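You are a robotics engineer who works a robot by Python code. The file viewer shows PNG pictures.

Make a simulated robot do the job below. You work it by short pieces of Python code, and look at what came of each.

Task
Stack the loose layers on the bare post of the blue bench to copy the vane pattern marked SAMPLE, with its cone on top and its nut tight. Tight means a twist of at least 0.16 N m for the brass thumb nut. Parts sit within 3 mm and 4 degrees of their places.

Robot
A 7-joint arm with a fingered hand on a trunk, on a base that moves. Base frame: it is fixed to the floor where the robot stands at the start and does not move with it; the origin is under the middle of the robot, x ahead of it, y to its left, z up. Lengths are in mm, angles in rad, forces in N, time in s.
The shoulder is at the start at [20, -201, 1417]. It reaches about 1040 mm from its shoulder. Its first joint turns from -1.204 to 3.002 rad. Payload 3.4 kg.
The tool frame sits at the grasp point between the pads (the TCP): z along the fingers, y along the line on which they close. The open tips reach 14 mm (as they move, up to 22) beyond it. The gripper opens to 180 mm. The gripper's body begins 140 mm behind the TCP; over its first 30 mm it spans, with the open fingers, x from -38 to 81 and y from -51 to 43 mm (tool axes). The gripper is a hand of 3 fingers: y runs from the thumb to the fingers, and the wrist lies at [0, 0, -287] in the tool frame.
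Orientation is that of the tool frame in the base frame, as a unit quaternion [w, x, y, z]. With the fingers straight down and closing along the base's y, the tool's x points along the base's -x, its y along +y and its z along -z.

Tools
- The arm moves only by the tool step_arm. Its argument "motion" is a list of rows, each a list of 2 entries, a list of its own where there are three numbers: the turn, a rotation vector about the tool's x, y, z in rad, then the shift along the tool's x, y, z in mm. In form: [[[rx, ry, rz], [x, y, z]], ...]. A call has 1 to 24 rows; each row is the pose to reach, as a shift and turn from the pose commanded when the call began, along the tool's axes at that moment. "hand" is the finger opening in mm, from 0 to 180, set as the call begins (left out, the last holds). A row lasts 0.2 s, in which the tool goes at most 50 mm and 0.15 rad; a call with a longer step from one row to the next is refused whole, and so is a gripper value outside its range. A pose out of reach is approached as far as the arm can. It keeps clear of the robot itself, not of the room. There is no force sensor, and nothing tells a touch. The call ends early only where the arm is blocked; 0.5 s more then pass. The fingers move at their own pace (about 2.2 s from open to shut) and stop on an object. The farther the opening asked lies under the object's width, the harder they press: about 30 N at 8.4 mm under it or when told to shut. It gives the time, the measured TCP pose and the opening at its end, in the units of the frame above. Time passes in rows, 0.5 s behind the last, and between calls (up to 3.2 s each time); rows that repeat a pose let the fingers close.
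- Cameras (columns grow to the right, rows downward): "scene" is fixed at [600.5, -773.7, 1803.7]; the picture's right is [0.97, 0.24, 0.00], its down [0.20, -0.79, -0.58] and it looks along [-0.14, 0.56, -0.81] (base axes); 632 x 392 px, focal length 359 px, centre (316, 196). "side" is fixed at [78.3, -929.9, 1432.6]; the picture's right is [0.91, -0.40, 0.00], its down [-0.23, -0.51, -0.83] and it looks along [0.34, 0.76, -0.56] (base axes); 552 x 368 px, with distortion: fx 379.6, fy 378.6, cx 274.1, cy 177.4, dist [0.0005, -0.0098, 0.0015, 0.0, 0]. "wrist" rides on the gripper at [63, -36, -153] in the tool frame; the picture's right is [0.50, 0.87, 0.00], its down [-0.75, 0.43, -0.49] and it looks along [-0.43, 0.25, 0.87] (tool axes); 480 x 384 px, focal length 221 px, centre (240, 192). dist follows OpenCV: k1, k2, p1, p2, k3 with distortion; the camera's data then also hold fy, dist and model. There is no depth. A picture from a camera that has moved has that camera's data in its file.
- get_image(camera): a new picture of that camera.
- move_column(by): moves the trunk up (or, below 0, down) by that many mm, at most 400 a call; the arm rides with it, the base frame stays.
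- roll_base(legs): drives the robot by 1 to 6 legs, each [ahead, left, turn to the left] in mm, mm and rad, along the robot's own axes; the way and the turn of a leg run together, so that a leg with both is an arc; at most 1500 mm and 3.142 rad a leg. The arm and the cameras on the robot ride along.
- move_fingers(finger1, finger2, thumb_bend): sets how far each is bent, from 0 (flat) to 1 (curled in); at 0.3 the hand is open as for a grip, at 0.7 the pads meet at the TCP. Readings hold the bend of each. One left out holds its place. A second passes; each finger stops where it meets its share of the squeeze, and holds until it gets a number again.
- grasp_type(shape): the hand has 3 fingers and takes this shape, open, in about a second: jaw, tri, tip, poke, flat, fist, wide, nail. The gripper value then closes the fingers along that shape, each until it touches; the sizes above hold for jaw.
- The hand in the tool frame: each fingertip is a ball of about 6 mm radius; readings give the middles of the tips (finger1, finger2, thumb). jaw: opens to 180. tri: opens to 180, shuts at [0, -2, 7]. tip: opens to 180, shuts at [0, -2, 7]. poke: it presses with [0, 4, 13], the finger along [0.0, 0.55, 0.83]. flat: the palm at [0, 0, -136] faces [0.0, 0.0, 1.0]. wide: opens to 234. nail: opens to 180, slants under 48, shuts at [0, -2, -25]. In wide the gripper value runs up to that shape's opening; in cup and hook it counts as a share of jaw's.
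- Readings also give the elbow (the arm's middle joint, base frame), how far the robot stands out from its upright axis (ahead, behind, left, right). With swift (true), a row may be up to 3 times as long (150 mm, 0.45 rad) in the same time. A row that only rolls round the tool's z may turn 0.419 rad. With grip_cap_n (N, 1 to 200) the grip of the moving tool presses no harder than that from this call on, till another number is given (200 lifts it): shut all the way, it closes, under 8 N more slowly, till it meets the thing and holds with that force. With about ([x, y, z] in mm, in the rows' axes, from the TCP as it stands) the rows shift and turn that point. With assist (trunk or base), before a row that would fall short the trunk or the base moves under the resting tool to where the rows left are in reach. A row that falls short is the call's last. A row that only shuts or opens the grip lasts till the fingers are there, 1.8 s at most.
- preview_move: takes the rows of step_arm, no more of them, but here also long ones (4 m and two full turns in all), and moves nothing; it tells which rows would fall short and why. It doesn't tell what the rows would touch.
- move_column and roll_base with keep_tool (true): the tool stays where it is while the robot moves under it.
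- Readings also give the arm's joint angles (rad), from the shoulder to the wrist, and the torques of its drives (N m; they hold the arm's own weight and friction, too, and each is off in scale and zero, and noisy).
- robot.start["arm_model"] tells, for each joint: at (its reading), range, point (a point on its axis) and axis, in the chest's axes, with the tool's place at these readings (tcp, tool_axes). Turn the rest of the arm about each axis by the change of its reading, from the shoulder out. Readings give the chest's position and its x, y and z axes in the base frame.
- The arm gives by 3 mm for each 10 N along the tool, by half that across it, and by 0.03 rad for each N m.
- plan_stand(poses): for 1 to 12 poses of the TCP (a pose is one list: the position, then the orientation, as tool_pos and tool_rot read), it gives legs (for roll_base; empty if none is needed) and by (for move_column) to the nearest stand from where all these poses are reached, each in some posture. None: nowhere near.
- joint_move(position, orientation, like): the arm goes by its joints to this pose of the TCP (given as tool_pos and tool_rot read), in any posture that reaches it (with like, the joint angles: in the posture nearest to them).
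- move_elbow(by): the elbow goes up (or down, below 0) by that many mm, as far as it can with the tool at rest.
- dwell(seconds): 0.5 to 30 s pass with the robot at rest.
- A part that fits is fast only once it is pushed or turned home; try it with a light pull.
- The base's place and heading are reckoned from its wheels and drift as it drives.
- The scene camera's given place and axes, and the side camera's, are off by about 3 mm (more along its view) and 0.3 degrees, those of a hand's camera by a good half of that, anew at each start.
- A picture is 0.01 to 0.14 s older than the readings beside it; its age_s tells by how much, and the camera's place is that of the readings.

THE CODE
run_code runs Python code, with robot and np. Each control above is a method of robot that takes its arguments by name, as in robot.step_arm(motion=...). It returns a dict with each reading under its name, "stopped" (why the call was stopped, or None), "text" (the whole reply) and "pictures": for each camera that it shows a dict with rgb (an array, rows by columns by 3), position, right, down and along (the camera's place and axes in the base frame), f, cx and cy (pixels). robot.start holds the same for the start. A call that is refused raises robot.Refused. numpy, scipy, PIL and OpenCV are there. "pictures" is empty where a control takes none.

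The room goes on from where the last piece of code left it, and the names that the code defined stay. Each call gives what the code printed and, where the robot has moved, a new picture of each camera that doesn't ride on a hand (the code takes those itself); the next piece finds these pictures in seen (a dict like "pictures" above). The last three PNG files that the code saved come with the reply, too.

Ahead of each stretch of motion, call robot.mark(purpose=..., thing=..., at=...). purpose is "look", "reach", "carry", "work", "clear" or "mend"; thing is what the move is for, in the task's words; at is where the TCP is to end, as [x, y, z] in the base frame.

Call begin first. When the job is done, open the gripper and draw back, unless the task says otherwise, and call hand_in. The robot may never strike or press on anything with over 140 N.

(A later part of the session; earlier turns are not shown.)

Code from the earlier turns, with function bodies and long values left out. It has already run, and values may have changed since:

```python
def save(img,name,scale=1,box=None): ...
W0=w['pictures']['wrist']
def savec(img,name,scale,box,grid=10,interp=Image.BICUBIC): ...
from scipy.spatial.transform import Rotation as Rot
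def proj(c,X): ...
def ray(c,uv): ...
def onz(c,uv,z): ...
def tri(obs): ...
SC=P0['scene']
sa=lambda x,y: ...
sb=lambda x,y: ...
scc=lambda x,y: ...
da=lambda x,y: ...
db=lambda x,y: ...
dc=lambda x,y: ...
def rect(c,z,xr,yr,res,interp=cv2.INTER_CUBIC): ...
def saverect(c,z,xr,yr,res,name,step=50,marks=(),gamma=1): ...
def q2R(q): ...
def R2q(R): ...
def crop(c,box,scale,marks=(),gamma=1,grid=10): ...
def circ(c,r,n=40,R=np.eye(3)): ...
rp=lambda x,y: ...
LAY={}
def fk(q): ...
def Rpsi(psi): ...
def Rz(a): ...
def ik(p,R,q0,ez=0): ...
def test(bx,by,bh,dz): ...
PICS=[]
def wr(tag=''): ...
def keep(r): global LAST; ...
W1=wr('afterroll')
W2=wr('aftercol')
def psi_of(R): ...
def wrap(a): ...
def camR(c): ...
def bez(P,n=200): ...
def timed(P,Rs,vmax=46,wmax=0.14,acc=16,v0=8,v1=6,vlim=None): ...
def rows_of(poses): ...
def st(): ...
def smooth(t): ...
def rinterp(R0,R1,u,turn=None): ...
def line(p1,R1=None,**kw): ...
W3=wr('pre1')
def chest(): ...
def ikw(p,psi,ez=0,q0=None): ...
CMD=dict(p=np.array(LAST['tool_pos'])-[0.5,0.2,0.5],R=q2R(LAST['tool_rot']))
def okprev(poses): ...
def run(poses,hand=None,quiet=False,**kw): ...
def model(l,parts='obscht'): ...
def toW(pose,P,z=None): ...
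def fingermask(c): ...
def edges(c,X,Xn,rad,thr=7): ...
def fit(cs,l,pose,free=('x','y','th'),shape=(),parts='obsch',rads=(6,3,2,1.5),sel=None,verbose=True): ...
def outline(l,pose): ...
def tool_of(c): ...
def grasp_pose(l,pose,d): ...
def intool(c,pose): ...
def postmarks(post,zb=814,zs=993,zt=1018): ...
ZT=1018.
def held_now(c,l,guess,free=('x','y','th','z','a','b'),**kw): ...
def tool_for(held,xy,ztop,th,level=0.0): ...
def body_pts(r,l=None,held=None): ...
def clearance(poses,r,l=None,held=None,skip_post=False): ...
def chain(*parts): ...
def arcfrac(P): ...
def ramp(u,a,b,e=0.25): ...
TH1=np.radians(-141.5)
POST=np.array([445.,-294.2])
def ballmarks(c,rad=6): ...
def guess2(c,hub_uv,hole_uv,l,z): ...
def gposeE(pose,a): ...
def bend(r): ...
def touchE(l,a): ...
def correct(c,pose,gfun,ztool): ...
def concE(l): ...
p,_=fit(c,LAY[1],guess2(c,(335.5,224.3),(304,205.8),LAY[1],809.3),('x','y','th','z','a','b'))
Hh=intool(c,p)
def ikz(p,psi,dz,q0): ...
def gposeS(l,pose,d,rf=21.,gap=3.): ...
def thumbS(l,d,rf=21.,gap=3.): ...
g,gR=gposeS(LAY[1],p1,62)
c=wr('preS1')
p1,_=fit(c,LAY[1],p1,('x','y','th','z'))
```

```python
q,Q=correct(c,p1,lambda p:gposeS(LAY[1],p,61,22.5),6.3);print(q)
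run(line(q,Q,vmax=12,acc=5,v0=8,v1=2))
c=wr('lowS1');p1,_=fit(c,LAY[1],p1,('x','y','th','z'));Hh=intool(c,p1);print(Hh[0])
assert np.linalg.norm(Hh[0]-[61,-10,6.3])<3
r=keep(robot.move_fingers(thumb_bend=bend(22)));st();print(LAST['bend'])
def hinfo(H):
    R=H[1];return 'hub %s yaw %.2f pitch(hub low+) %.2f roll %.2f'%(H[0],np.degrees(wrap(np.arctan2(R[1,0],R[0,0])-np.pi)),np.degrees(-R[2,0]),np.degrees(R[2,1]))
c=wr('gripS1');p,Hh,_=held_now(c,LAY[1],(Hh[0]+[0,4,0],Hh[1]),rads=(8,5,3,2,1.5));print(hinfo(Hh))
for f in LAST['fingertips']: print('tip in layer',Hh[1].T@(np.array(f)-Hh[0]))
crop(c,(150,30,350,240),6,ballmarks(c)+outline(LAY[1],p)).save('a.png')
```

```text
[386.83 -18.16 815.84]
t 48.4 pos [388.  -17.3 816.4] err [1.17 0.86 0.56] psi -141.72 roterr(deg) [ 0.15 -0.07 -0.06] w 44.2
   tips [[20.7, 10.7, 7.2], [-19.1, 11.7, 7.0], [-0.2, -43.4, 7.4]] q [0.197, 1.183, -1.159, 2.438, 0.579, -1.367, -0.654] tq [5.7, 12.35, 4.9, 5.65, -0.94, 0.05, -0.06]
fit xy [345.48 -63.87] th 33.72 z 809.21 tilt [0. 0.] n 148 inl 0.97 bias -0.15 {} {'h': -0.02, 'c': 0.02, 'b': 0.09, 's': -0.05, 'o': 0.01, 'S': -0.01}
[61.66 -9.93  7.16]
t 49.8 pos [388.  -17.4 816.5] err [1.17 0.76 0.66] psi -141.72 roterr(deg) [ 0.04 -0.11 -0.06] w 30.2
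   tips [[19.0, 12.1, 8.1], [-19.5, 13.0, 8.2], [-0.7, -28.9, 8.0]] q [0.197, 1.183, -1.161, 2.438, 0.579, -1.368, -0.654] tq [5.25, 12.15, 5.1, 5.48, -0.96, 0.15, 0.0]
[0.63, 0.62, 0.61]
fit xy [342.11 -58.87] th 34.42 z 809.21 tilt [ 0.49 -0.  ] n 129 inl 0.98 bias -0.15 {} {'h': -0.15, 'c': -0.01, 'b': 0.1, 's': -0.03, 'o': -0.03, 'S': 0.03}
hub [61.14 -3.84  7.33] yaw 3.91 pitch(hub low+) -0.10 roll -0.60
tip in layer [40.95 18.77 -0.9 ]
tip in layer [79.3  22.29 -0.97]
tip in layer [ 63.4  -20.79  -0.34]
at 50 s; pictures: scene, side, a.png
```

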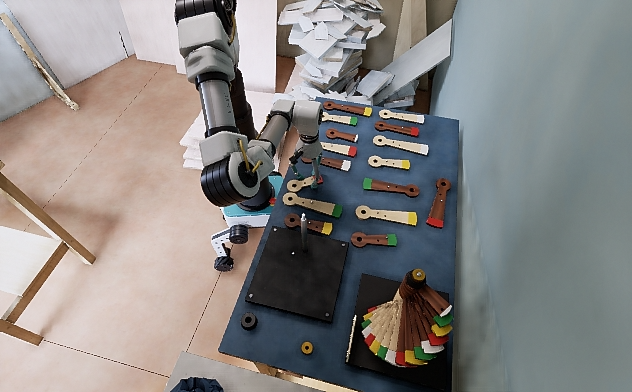

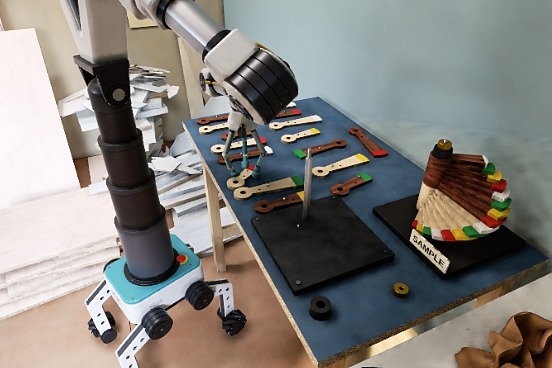

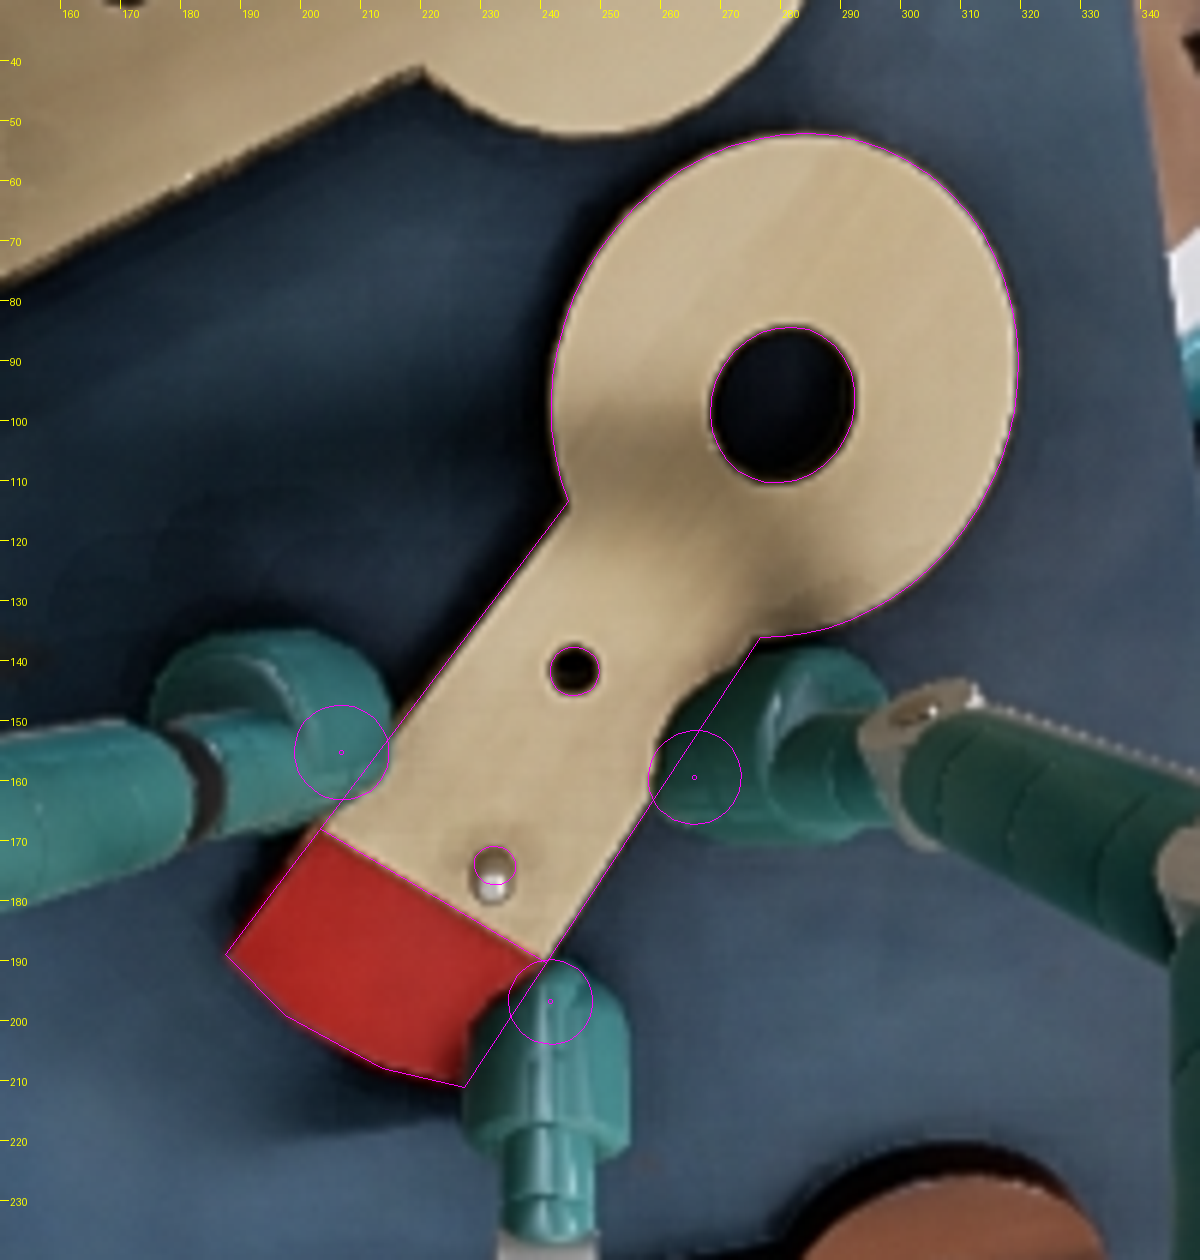

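```python
robot.mark(purpose='carry',thing='first layer (short light vane with red tip)',at=[400.,-336.,830.])
HELD=Hh
hp,hR=tool_for(HELD,POST,ZT+20,TH1);print(hp,np.degrees(psi_of(hR)))
S=CMD['p'].copy()
P=chain(np.linspace(S,S+[0,0,14],10),bez([S+[0,0,14],S+[4,0,40],[560,-10,860],[600,-120,1080],[500,-330,1085],hp+[10,-8,25],hp],300))
poses=timed(P,rinterp(CMD['R'],hR,ramp(arcfrac(P),0.07,0.97,0.15),turn=wrap(psi_of(hR)-psi_of(CMD['R']))),v0=5,acc=12)
print(len(poses),okprev(poses),np.degrees(wrap(psi_of(hR)-psi_of(CMD['R']))),min(clearance(poses[:-2],32,LAY[1],HELD)))
run(poses[:3])
c=wr('lift1');p,H2,_=held_now(c,LAY[1],HELD);print(hinfo(H2))
for f in LAST['fingertips']: print('tip in layer',H2[1].T@(np.array(f)-H2[0]))
crop(c,(150,30,350,240),6,ballmarks(c)+outline(LAY[1],p)).save('a.png')
```

```text
[ 402.45 -338.27 1045.33] 42.40781123700292
27 True -175.93483330030924 (16.6, 'post')
t 51.3 pos [432.  -22.2 860. ] err [1.04 1.23 1.01] psi -144.36 roterr(deg) [-0.33 -0.11 -0.24] w 30.1
   tips [[20.1, 11.3, 7.1], [-18.7, 13.0, 7.3], [-0.7, -28.9, 8.0]] q [0.305, 1.227, -1.066, 2.457, 0.777, -1.422, -0.677] tq [7.97, 12.88, 6.12, 4.94, -0.9, -0.09, 0.03]
fit xy [387.25 -61.92] th 33.08 z 854.13 tilt [0.64 0.03] n 131 inl 0.99 bias -0.27 {} {'h': -0.05, 'c': -0.02, 'b': 0.05, 's': -0.01, 'o': -0.03, 'S': 0.02}
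hub [61.42 -5.16  7.08] yaw 2.66 pitch(hub low+) -0.00 roll -0.80
tip in layer [40.51 18.36 -0.27]
tip in layer [79.19 21.85 -0.52]
tip in layer [ 63.15 -20.84  -0.62]
at 51 s; pictures: scene, side, a.png
```

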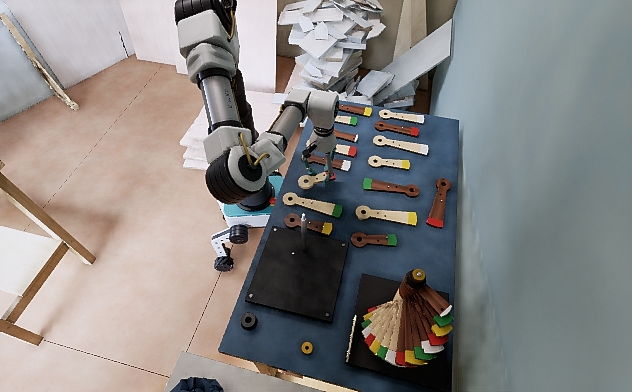

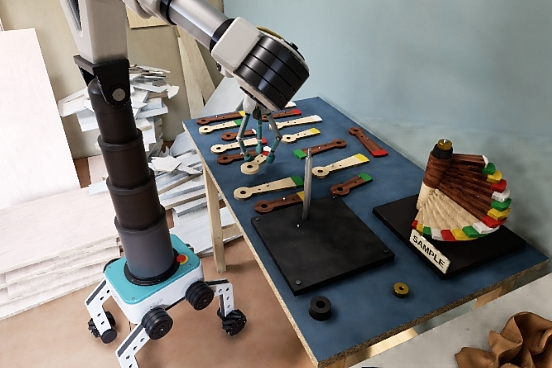

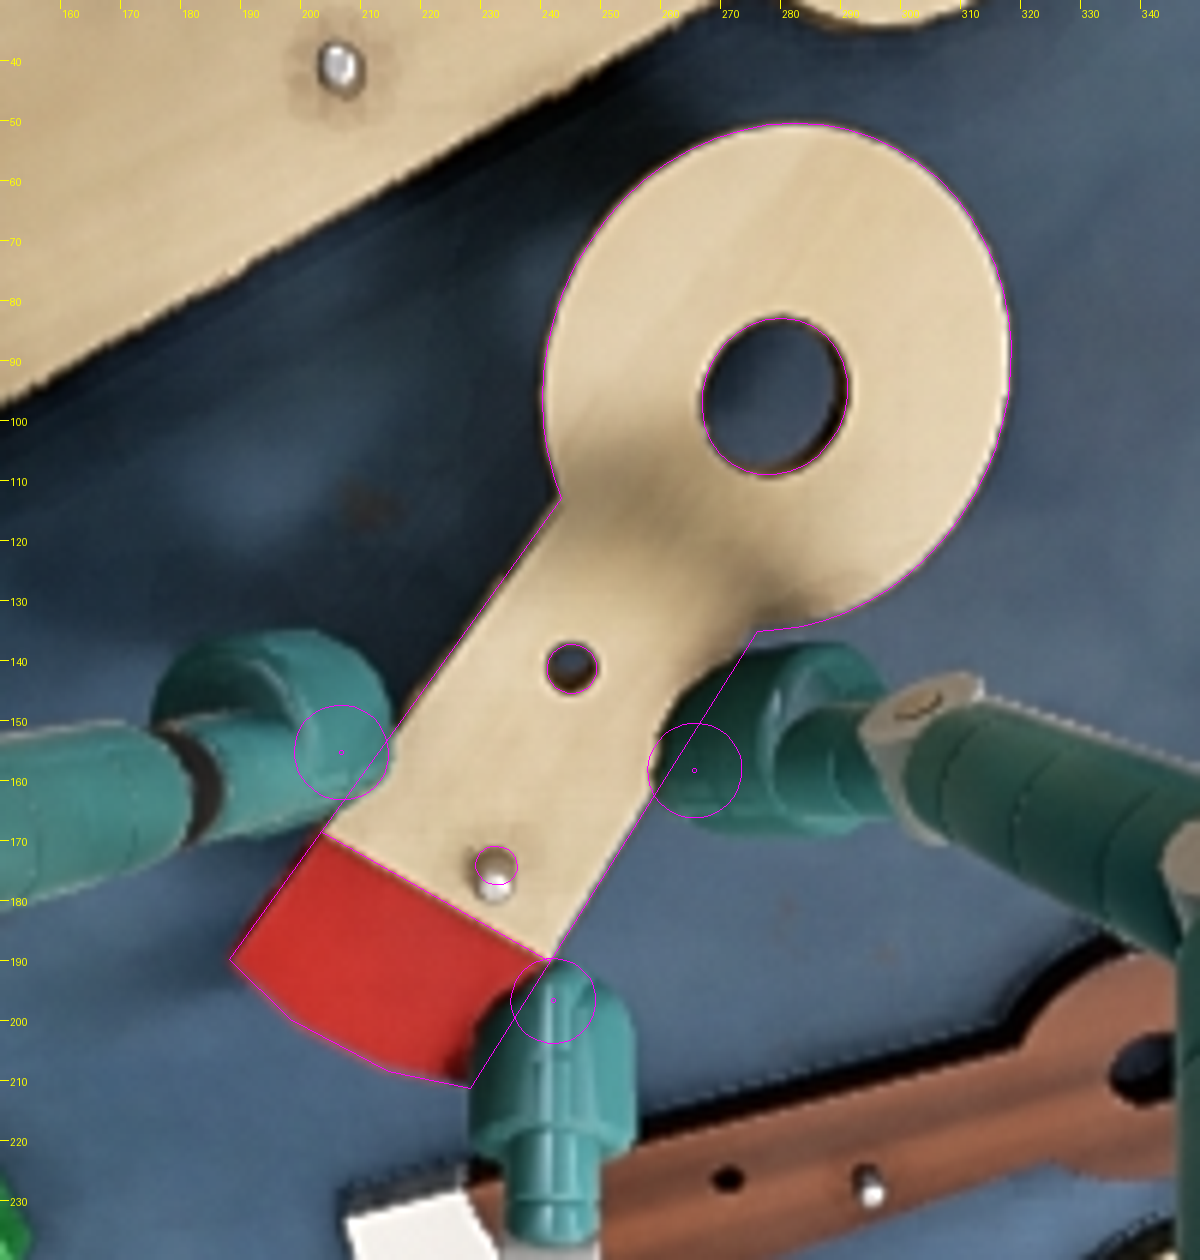

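```python
run(poses[3:])
c=W11=wr('hover1');p,HELD,_=held_now(W11,LAY[1],H2);print(hinfo(HELD),tool_of(W11)[0]-CMD['p'])
save(W11['rgb'],'a.png',3)
crop(W11,(235,45,325,135),14,postmarks(POST)).save('b.png')
```

```text
t 57.4 pos [ 403.  -337.4 1045.3] err [ 0.55  0.87 -0.03] psi 42.35 roterr(deg) [ 0.02  0.26 -0.06] w 30.1
   tips [[20.1, 11.3, 7.1], [-18.7, 13.0, 7.3], [-0.7, -28.9, 8.0]] q [0.611, 2.328, -1.255, 2.433, 1.66, -0.824, 1.34] tq [-1.82, 14.67, 6.83, -2.23, -0.58, -0.09, -0.01]
fit xy [ 443.16 -292.84] th -140.37 z 1037.84 tilt [ 2.43 -0.2 ] n 131 inl 0.86 bias -0.13 {} {'h': -0.01, 'c': 0.04, 'b': 0.19, 's': -0.13, 'o': 0.0, 'S': -0.71}
hub [61.31 -5.46  7.44] yaw 2.72 pitch(hub low+) -0.04 roll -2.48 [-0.9   0.1   0.18]
at 57 s; pictures: scene, side, a.png, b.png
```

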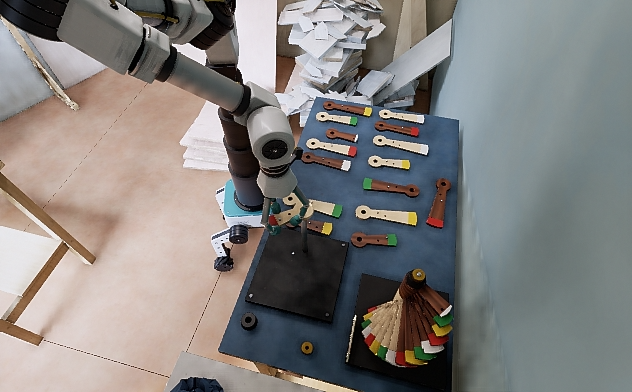

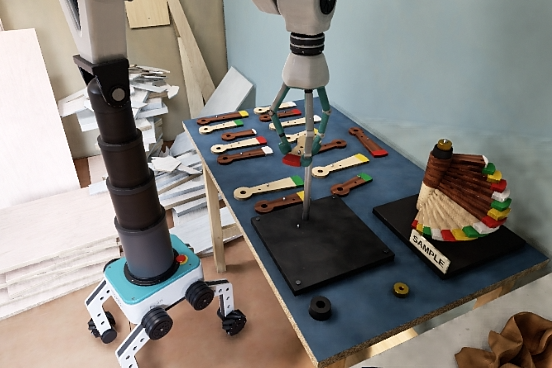

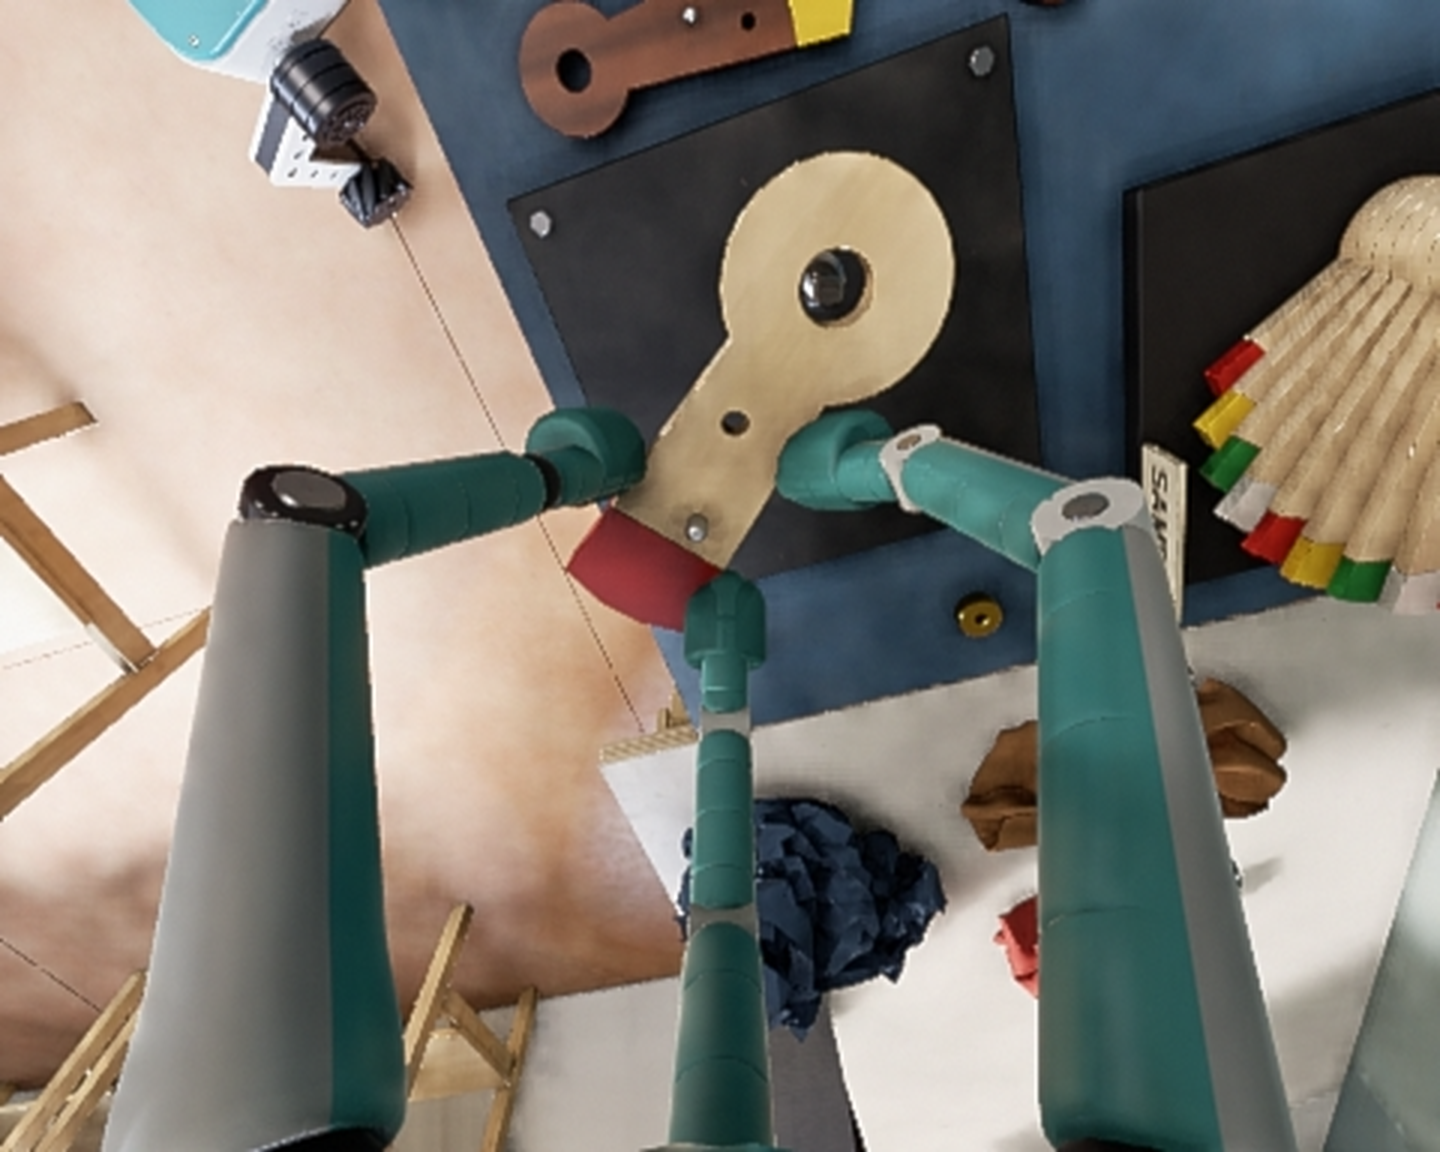

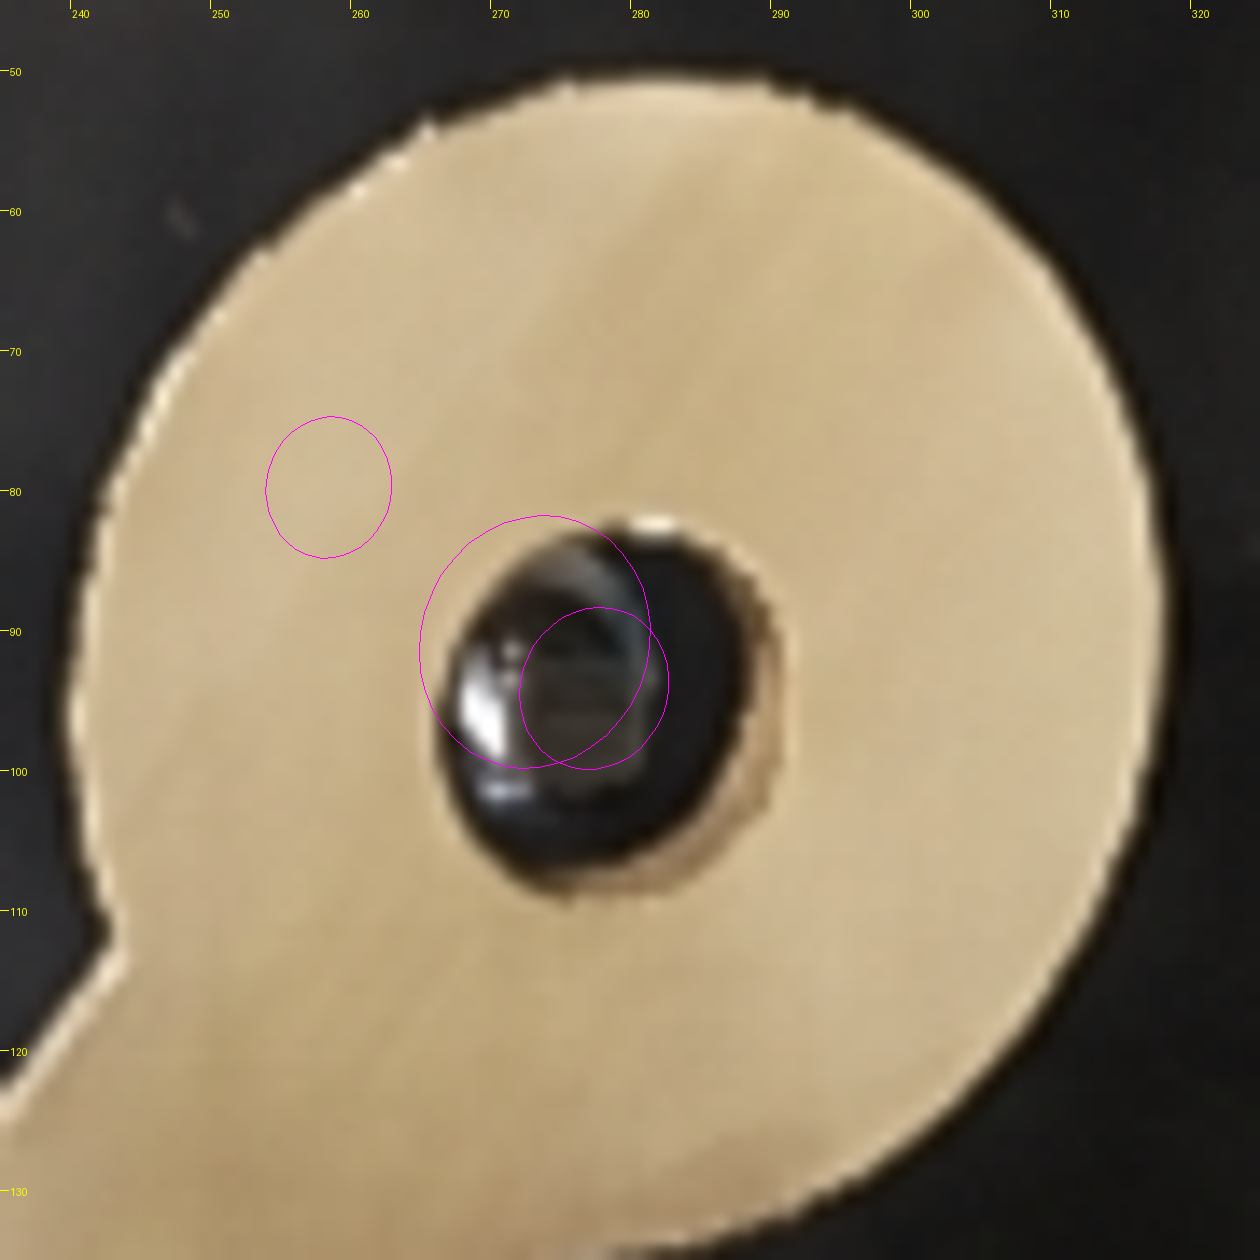

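```python
def blob(c,uv,rad=7,dark=False):
    a=c['rgb'].astype(float).mean(2);x0,y0=int(uv[0])-rad,int(uv[1])-rad
    s=a[y0:y0+2*rad+1,x0:x0+2*rad+1];bg=np.median(np.r_[s[0],s[-1],s[:,0],s[:,-1]]);d=(bg-s) if dark else (s-bg)
    lv=np.percentile(d[d>0.3*d.max()],30);w=np.clip((d-0.2*lv)/(0.6*lv),0,1)
    Y,X=np.mgrid[:2*rad+1,:2*rad+1];return np.array([x0+0.5+(w*X).sum()/w.sum(),y0+0.5+(w*Y).sum()/w.sum()]),w.sum()
SCR={'s1':[334.5,-248],'s2':[554.5,-250],'s3':[554,-470],'s4':[334.5,-469]}
for cc in (W0,W1,W2,W3,W11):
    for k,v in SCR.items():
        u=proj(cc,[*v,816.5])
        if 8<u[0]<472 and 8<u[1]<376:
            b,n=blob(cc,u);print(cc['tag'],k,b,round(n),onz(cc,b,816.5))
crop(W11,(258,76,298,116),30,gamma=0.45).save('a.png')
crop(W11,(165,5,345,90),8,gamma=0.7).save('b.png')
```

```text
start s1 [343.91 168.94] 56 [ 331.67 -236.55  816.5 ]
start s2 [291.17 229.19] 56 [ 563.38 -236.    816.5 ]
start s3 [221.89 198.28] 24 [ 571.97 -471.94  816.5 ]
start s4 [271.42 122.71] 24 [ 328.7  -467.78  816.5 ]
afterroll s1 [333.27  37.72] 22 [ 334.55 -248.98  816.5 ]
afterroll s2 [250.6  116.47] 41 [ 555.53 -240.82  816.5 ]
afterroll s3 [176.25  23.41] 10 [ 553.39 -469.78  816.5 ]
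aftercol s1 [350.44  32.34] 35 [ 333.16 -247.52  816.5 ]
aftercol s2 [249.42 122.52] 37 [ 556.74 -245.51  816.5 ]
aftercol s3 [162.38  15.03] 43 [ 554.29 -470.62  816.5 ]
pre1 s2 [144.57  94.12] 41 [ 555.58 -251.5   816.5 ]
hover1 s1 [180.21  74.57] 40 [ 332.64 -250.74  816.5 ]
hover1 s2 [327.14  20.27] 57 [ 554.5  -251.87  816.5 ]
hover1 s3 [344.54 162.94] 6 [ 560.43 -474.79  816.5 ]
hover1 s4 [230.76 189.97] 5 [ 341.13 -465.47  816.5 ]
at 57 s; pictures: a.png, b.png
```

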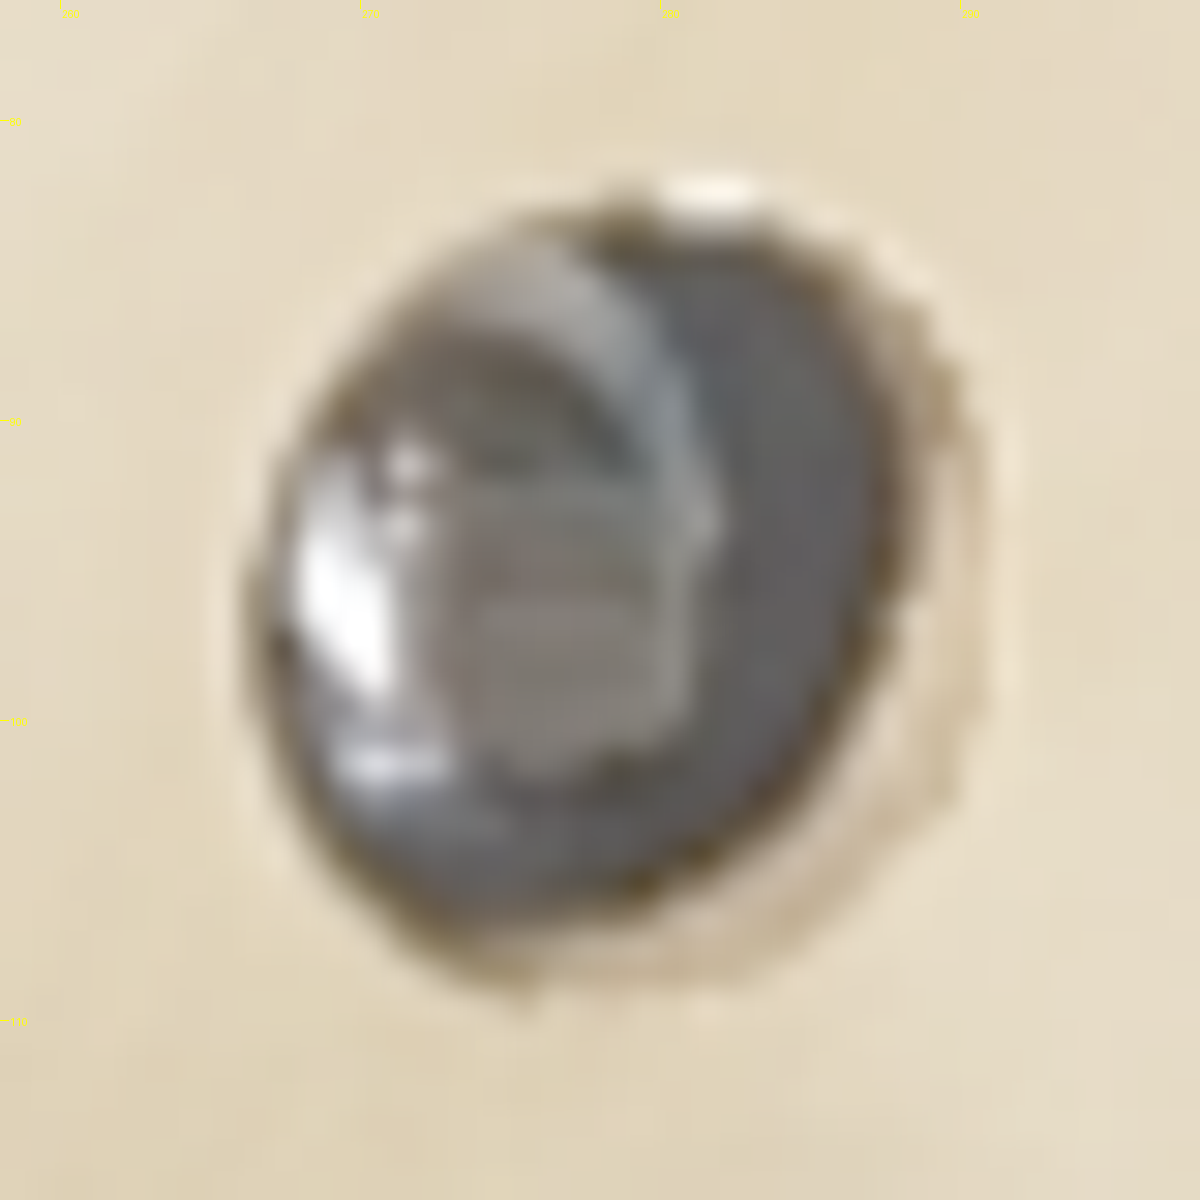

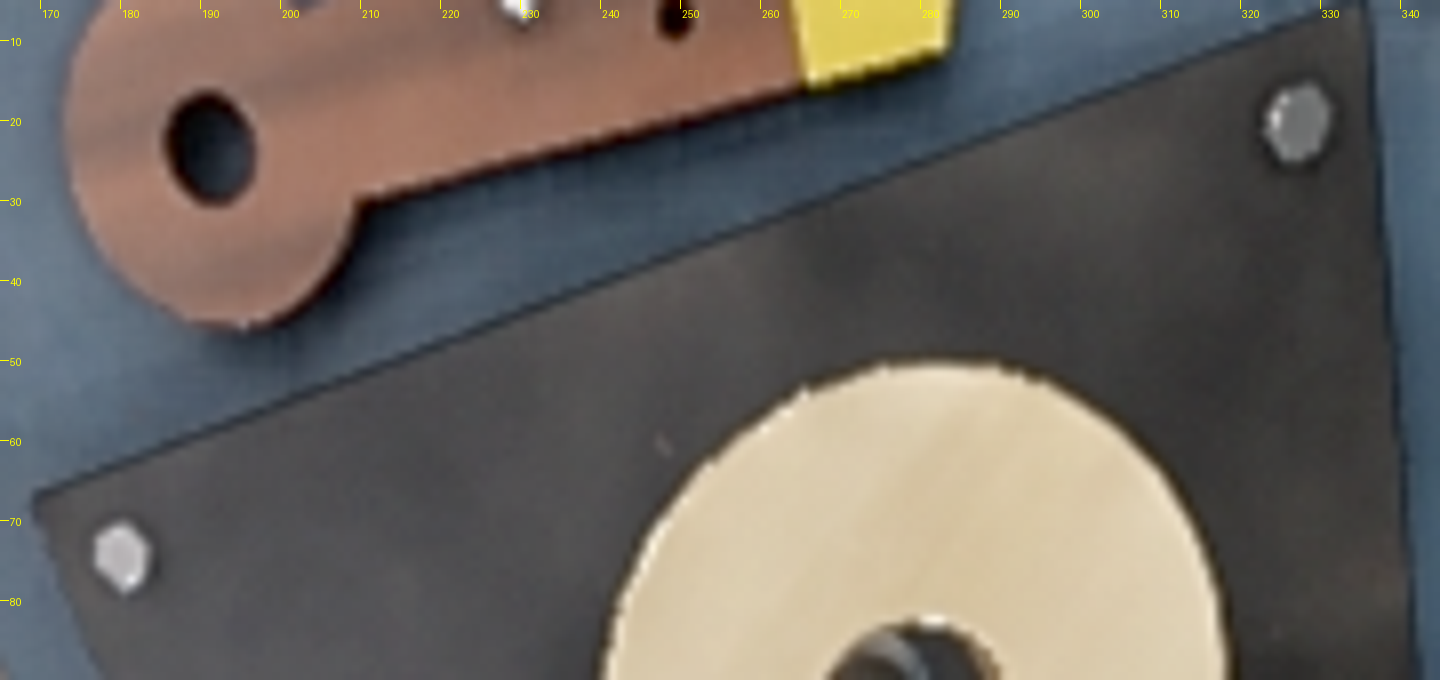

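```python
a=onz(W11,(276.2,96.8),1018);b=onz(W11,(272.8,93.2),990);print(a,b)
noS=lambda P,G,X,c:(G!='S')
p,HELD,_=held_now(W11,LAY[1],H2,sel=noS);print(hinfo(HELD))
pe=(a[:2]+b[:2])/2;print(pe-p[:2])
run(line(CMD['p']+[*(pe-p[:2]),1016-p[3]],vmax=9,acc=4,v0=6,v1=3))
c=W12=wr('flush1');p,HELD,_=held_now(c,LAY[1],HELD,sel=noS);print(hinfo(HELD),tool_of(c)[0]-CMD['p'])
for k in('s1','s2'):
    b,n=blob(c,proj(c,[*SCR[k],818]),8);print(k,b,n,onz(c,b,816.5),onz(c,b,819))
crop(c,(258,76,298,116),30,[circ([*p[:2],1018],4),circ([*p[:2],992],7.5)],gamma=0.45).save('a.png')
crop(seen['side'],(275,125,335,185),18).save('b.png')
```

```text
[ 443.72 -295.66 1018.  ] [ 444.59 -296.16  990.  ]
fit xy [ 443.15 -292.83] th -140.16 z 1038.11 tilt [2.12 0.1 ] n 111 inl 0.95 bias -0.23 {} {'h': -0.0, 'c': -0.01, 'b': 0.1, 'o': -0.02, 's': -0.03}
hub [61.31 -5.48  7.16] yaw 2.51 pitch(hub low+) -0.33 roll -2.17
[ 1.01 -3.08]
t 58.7 pos [ 404.  -339.  1024.6] err [0.54 2.34 1.38] psi 42.35 roterr(deg) [ 0.02  0.26 -0.06] w 30.1
   tips [[20.1, 11.3, 7.1], [-18.7, 13.0, 7.3], [-0.7, -28.9, 8.0]] q [0.59, 2.285, -1.3, 2.416, 1.592, -0.784, 1.374] tq [-1.54, 15.55, 6.23, -1.85, -0.67, 0.08, 0.04]
fit xy [ 445.53 -295.39] th -140.05 z 1017.39 tilt [1.99 0.15] n 111 inl 0.95 bias -0.25 {} {'h': 0.01, 'c': -0.02, 'b': 0.03, 'o': -0.02, 's': -0.03}
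hub [61.27 -5.47  7.07] yaw 2.47 pitch(hub low+) -0.45 roll -2.08 [0.57 0.6  1.55]
s1 [175.05  73.25] 42.1287370347773 [ 333.29 -250.61  816.5 ] [ 333.93 -250.75  819.  ]
s2 [331.53  15.1 ] 65.87674169346195 [ 555.42 -251.54  816.5 ] [ 554.53 -251.67  819.  ]
at 59 s; pictures: scene, side, a.png, b.png
```

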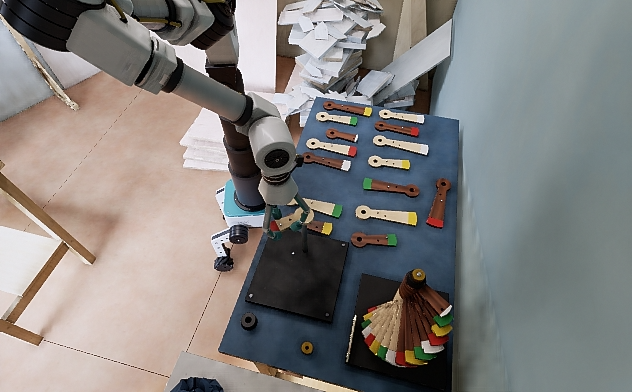

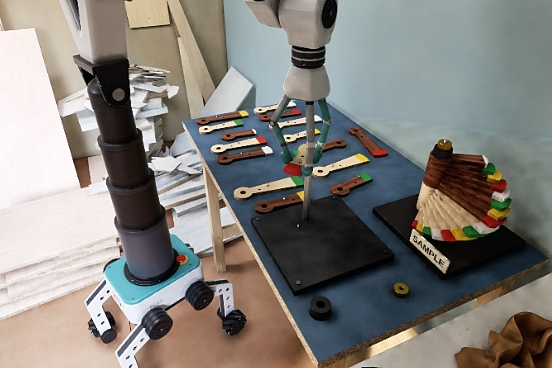

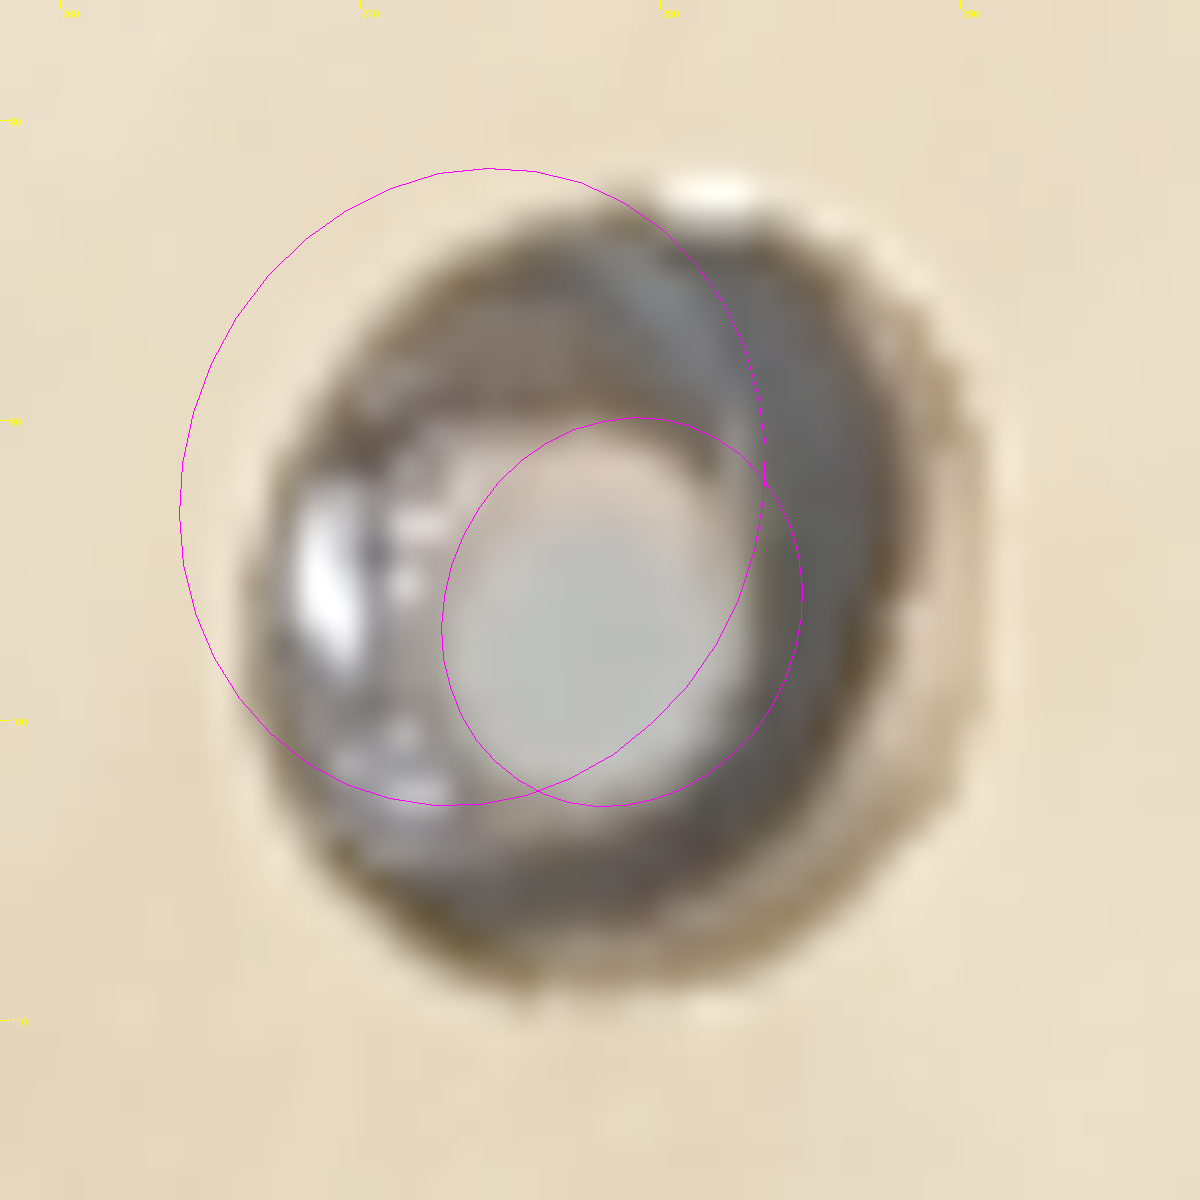

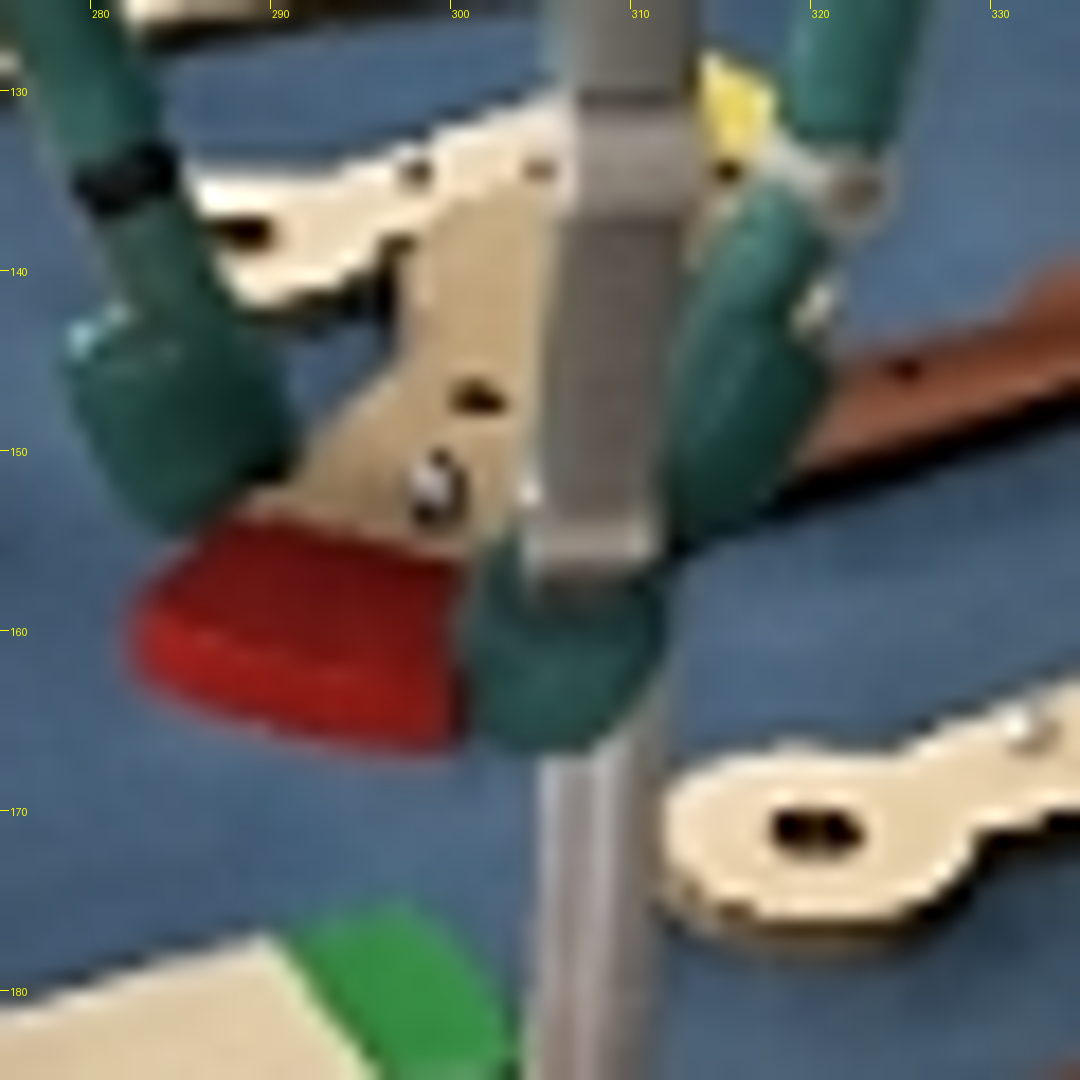

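```python
pe=onz(c,(277.2,97.3),1018);print(pe)
def screws(c,z=819.,show=True):
    out={}
    for k in('s1','s2'):
        u=proj(c,[*SCR[k],z]);sc=int(round(5.2*c['f']/((np.array([*SCR[k],z])-c['position'])@c['along'])))+4
        if sc<u[0]<479-sc and sc<u[1]<383-sc:
            b,n=blob(c,u,sc);b,n=blob(c,b,sc);out[k]=onz(c,b,z)[:2]
    if show: print('screws',out)
    return out
SCR.update(s1=[333.9,-250.75],s2=[554.5,-251.7]);s=screws(c)
POST=pe[:2].copy()
def about(p,R,pt,ang,shift):
    return pt+Rz(ang)@(p-pt)+shift,Rz(ang)@R
hubC=CMD['p']+CMD['R']@HELD[0]
q,Q=about(CMD['p'],CMD['R'],hubC,np.radians(-142.8+140.3),np.r_[pe[:2]-p[:2],0])
S=CMD['p'].copy()
P=chain(np.linspace(S,q+[0,0,-8],20),np.linspace(q+[0,0,-8],q+[0,0,-45],60))
u=np.clip((S[2]-P[:,2])/8,0,1)
run(timed(P,rinterp(CMD['R'],Q,u),vmax=7,wmax=0.03,acc=3,v0=4,v1=4))
c=W13=wr('in1');p,H2,_=held_now(c,LAY[1],HELD,sel=noS);print(hinfo(H2),tool_of(c)[0]-CMD['p']);screws(c)
crop(c,(150,10,350,240),6,[circ([*POST,1018],4),circ([*POST,992],7.5)]+outline(LAY[1],p),gamma=0.7).save('a.png')
```

```text
[ 444.45 -295.55 1018.  ]
screws {'s1': array([ 333.93, -250.75]), 's2': array([ 554.53, -251.67])}
t 60.7 pos [ 401.2 -340.8  980.3] err [ 0.76 -1.15  2.08] psi 39.88 roterr(deg) [-0.08  0.22 -0.03] w 29.7
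   tips [[20.0, 10.5, 7.1], [-18.7, 13.0, 7.3], [-0.7, -28.9, 8.0]] q [0.557, 2.203, -1.4, 2.395, 1.422, -0.702, 1.522] tq [-1.6, 16.27, 4.56, -1.3, -0.54, -0.52, 0.0]
fit xy [ 443.84 -294.51] th -141.81 z 975.67 tilt [3.82 2.45] n 109 inl 0.87 bias -0.29 {} {'h': -0.19, 'c': 0.0, 'b': 0.14, 'o': 0.01, 's': -0.0}
hub [61.59 -6.53  4.62] yaw 1.74 pitch(hub low+) -2.65 roll -3.84 [0.43 0.55 2.28]
screws {'s1': array([ 333.86, -249.15])}
at 61 s; pictures: scene, side, a.png
```

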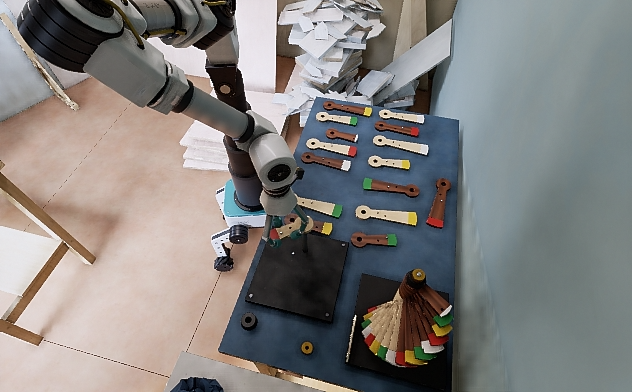

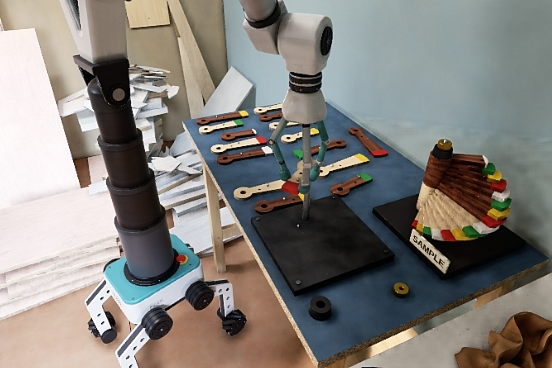

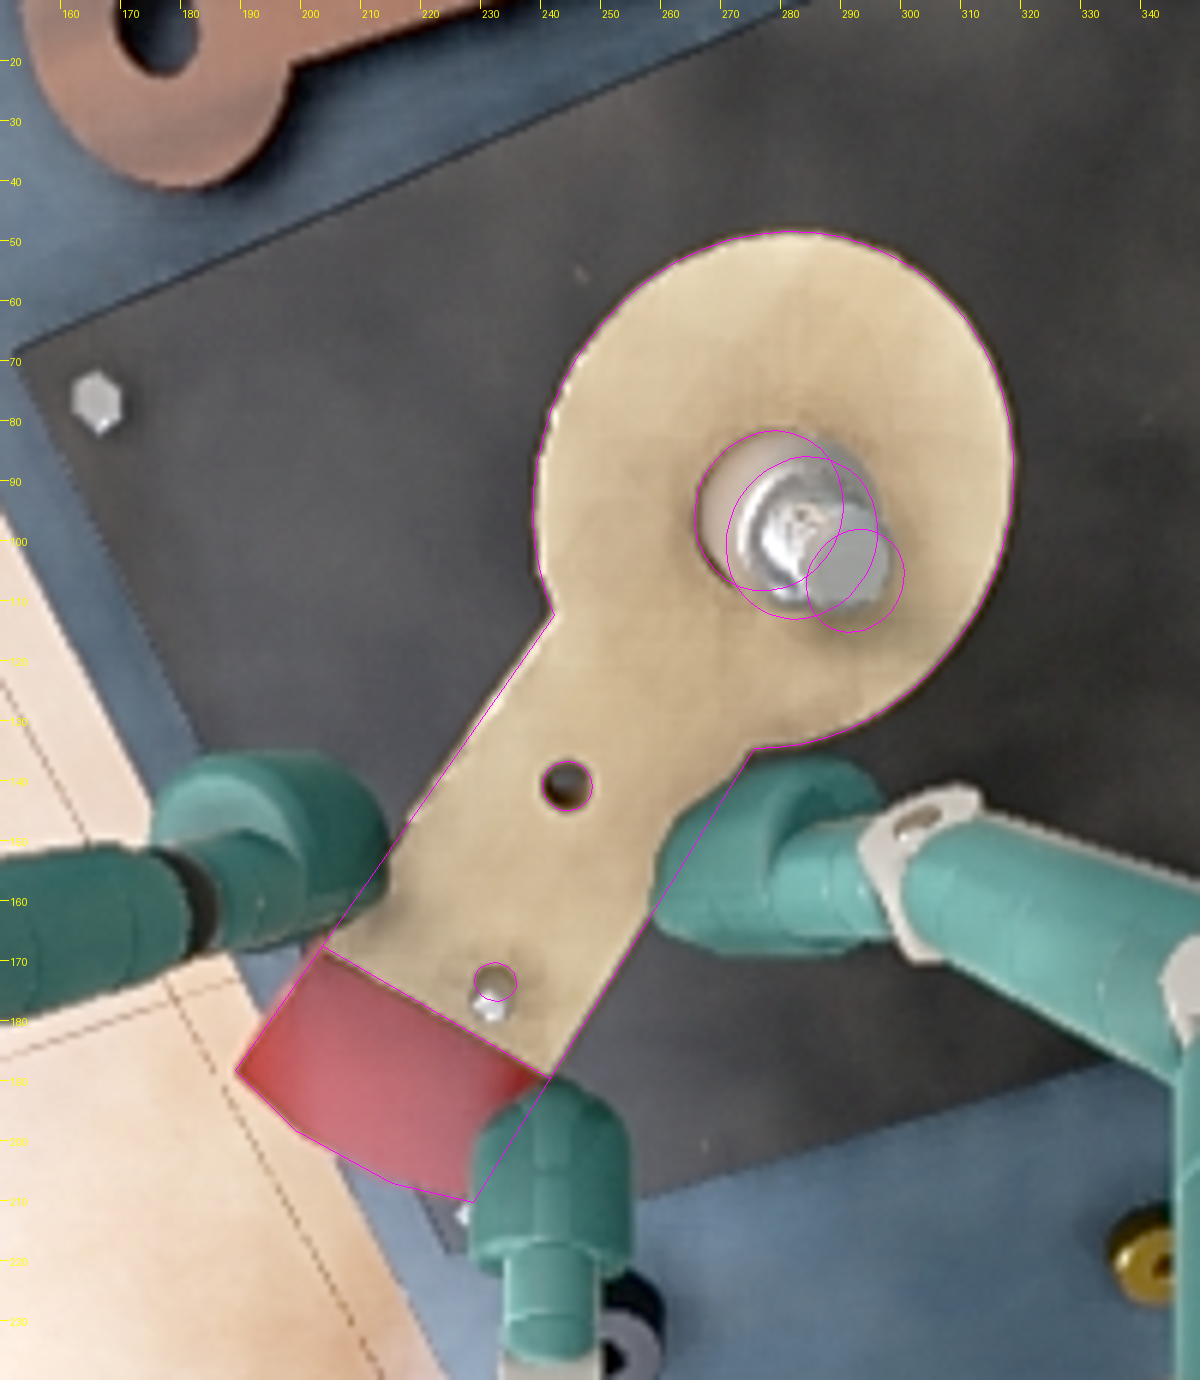

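```python
def rotabout(p,R,pt,Rd,shift=0): return pt+Rd@(p-pt)+shift,Rd@R
hubC=CMD['p']+CMD['R']@H2[0]
Rd=Rot.from_rotvec(CMD['R'][:,1]*np.radians(-2.0)).as_matrix()
print((Rd@CMD['R'])[:,0])   # tool x must dip
q,Q=rotabout(CMD['p'],CMD['R'],hubC,Rd,CMD['R']@[0.8,-1.0,0]);print(q-CMD['p'])
assert Q[2,0]<0
S=CMD['p'].copy()
P=chain(np.linspace(S,q+[0,0,-8],20),np.linspace(q+[0,0,-8],q+[0,0,-65],60))
u=np.clip(np.arange(len(P))/19,0,1)
run(timed(P,rinterp(CMD['R'],Q,u),vmax=12,wmax=0.04,acc=3,v0=3,v1=5))
c=W14=wr('in1b');p,H3,_=held_now(c,LAY[1],H2,sel=noS);print(hinfo(H3),tool_of(c)[0]-CMD['p']);screws(c)
crop(c,(100,10,400,260),4.5,[circ([*POST,1018],4),circ([*POST,992],7.5)]+outline(LAY[1],p),gamma=0.7).save('a.png')
```

```text
[ 0.77  0.64 -0.03]
[0.12 1.41 2.15]
t 63.3 pos [ 400.3 -338.9  916.6] err [-0.26 -0.65  1.23] psi 39.98 roterr(deg) [-0.2  -0.12  0.08] w 29.6
   tips [[19.4, 12.1, 7.0], [-18.7, 13.0, 7.3], [-0.7, -28.9, 8.0]] q [0.517, 2.044, -1.496, 2.325, 1.19, -0.67, 1.702] tq [0.57, 18.14, 5.13, 0.43, -0.54, 0.05, -0.02]
fit xy [ 443.9  -294.69] th -142.45 z 908.58 tilt [ 3.48 -1.59] n 92 inl 0.92 bias -0.17 {} {'h': -0.01, 'c': 0.01, 'b': 0.09, 'o': 0.02, 's': -0.04}
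hub [61.28 -5.83  7.01] yaw 2.45 pitch(hub low+) -0.56 roll -3.19 [ 0.32 -0.04  2.55]
screws {'s1': array([ 333.5, -249.8])}
at 63 s; pictures: scene, side, a.png
```

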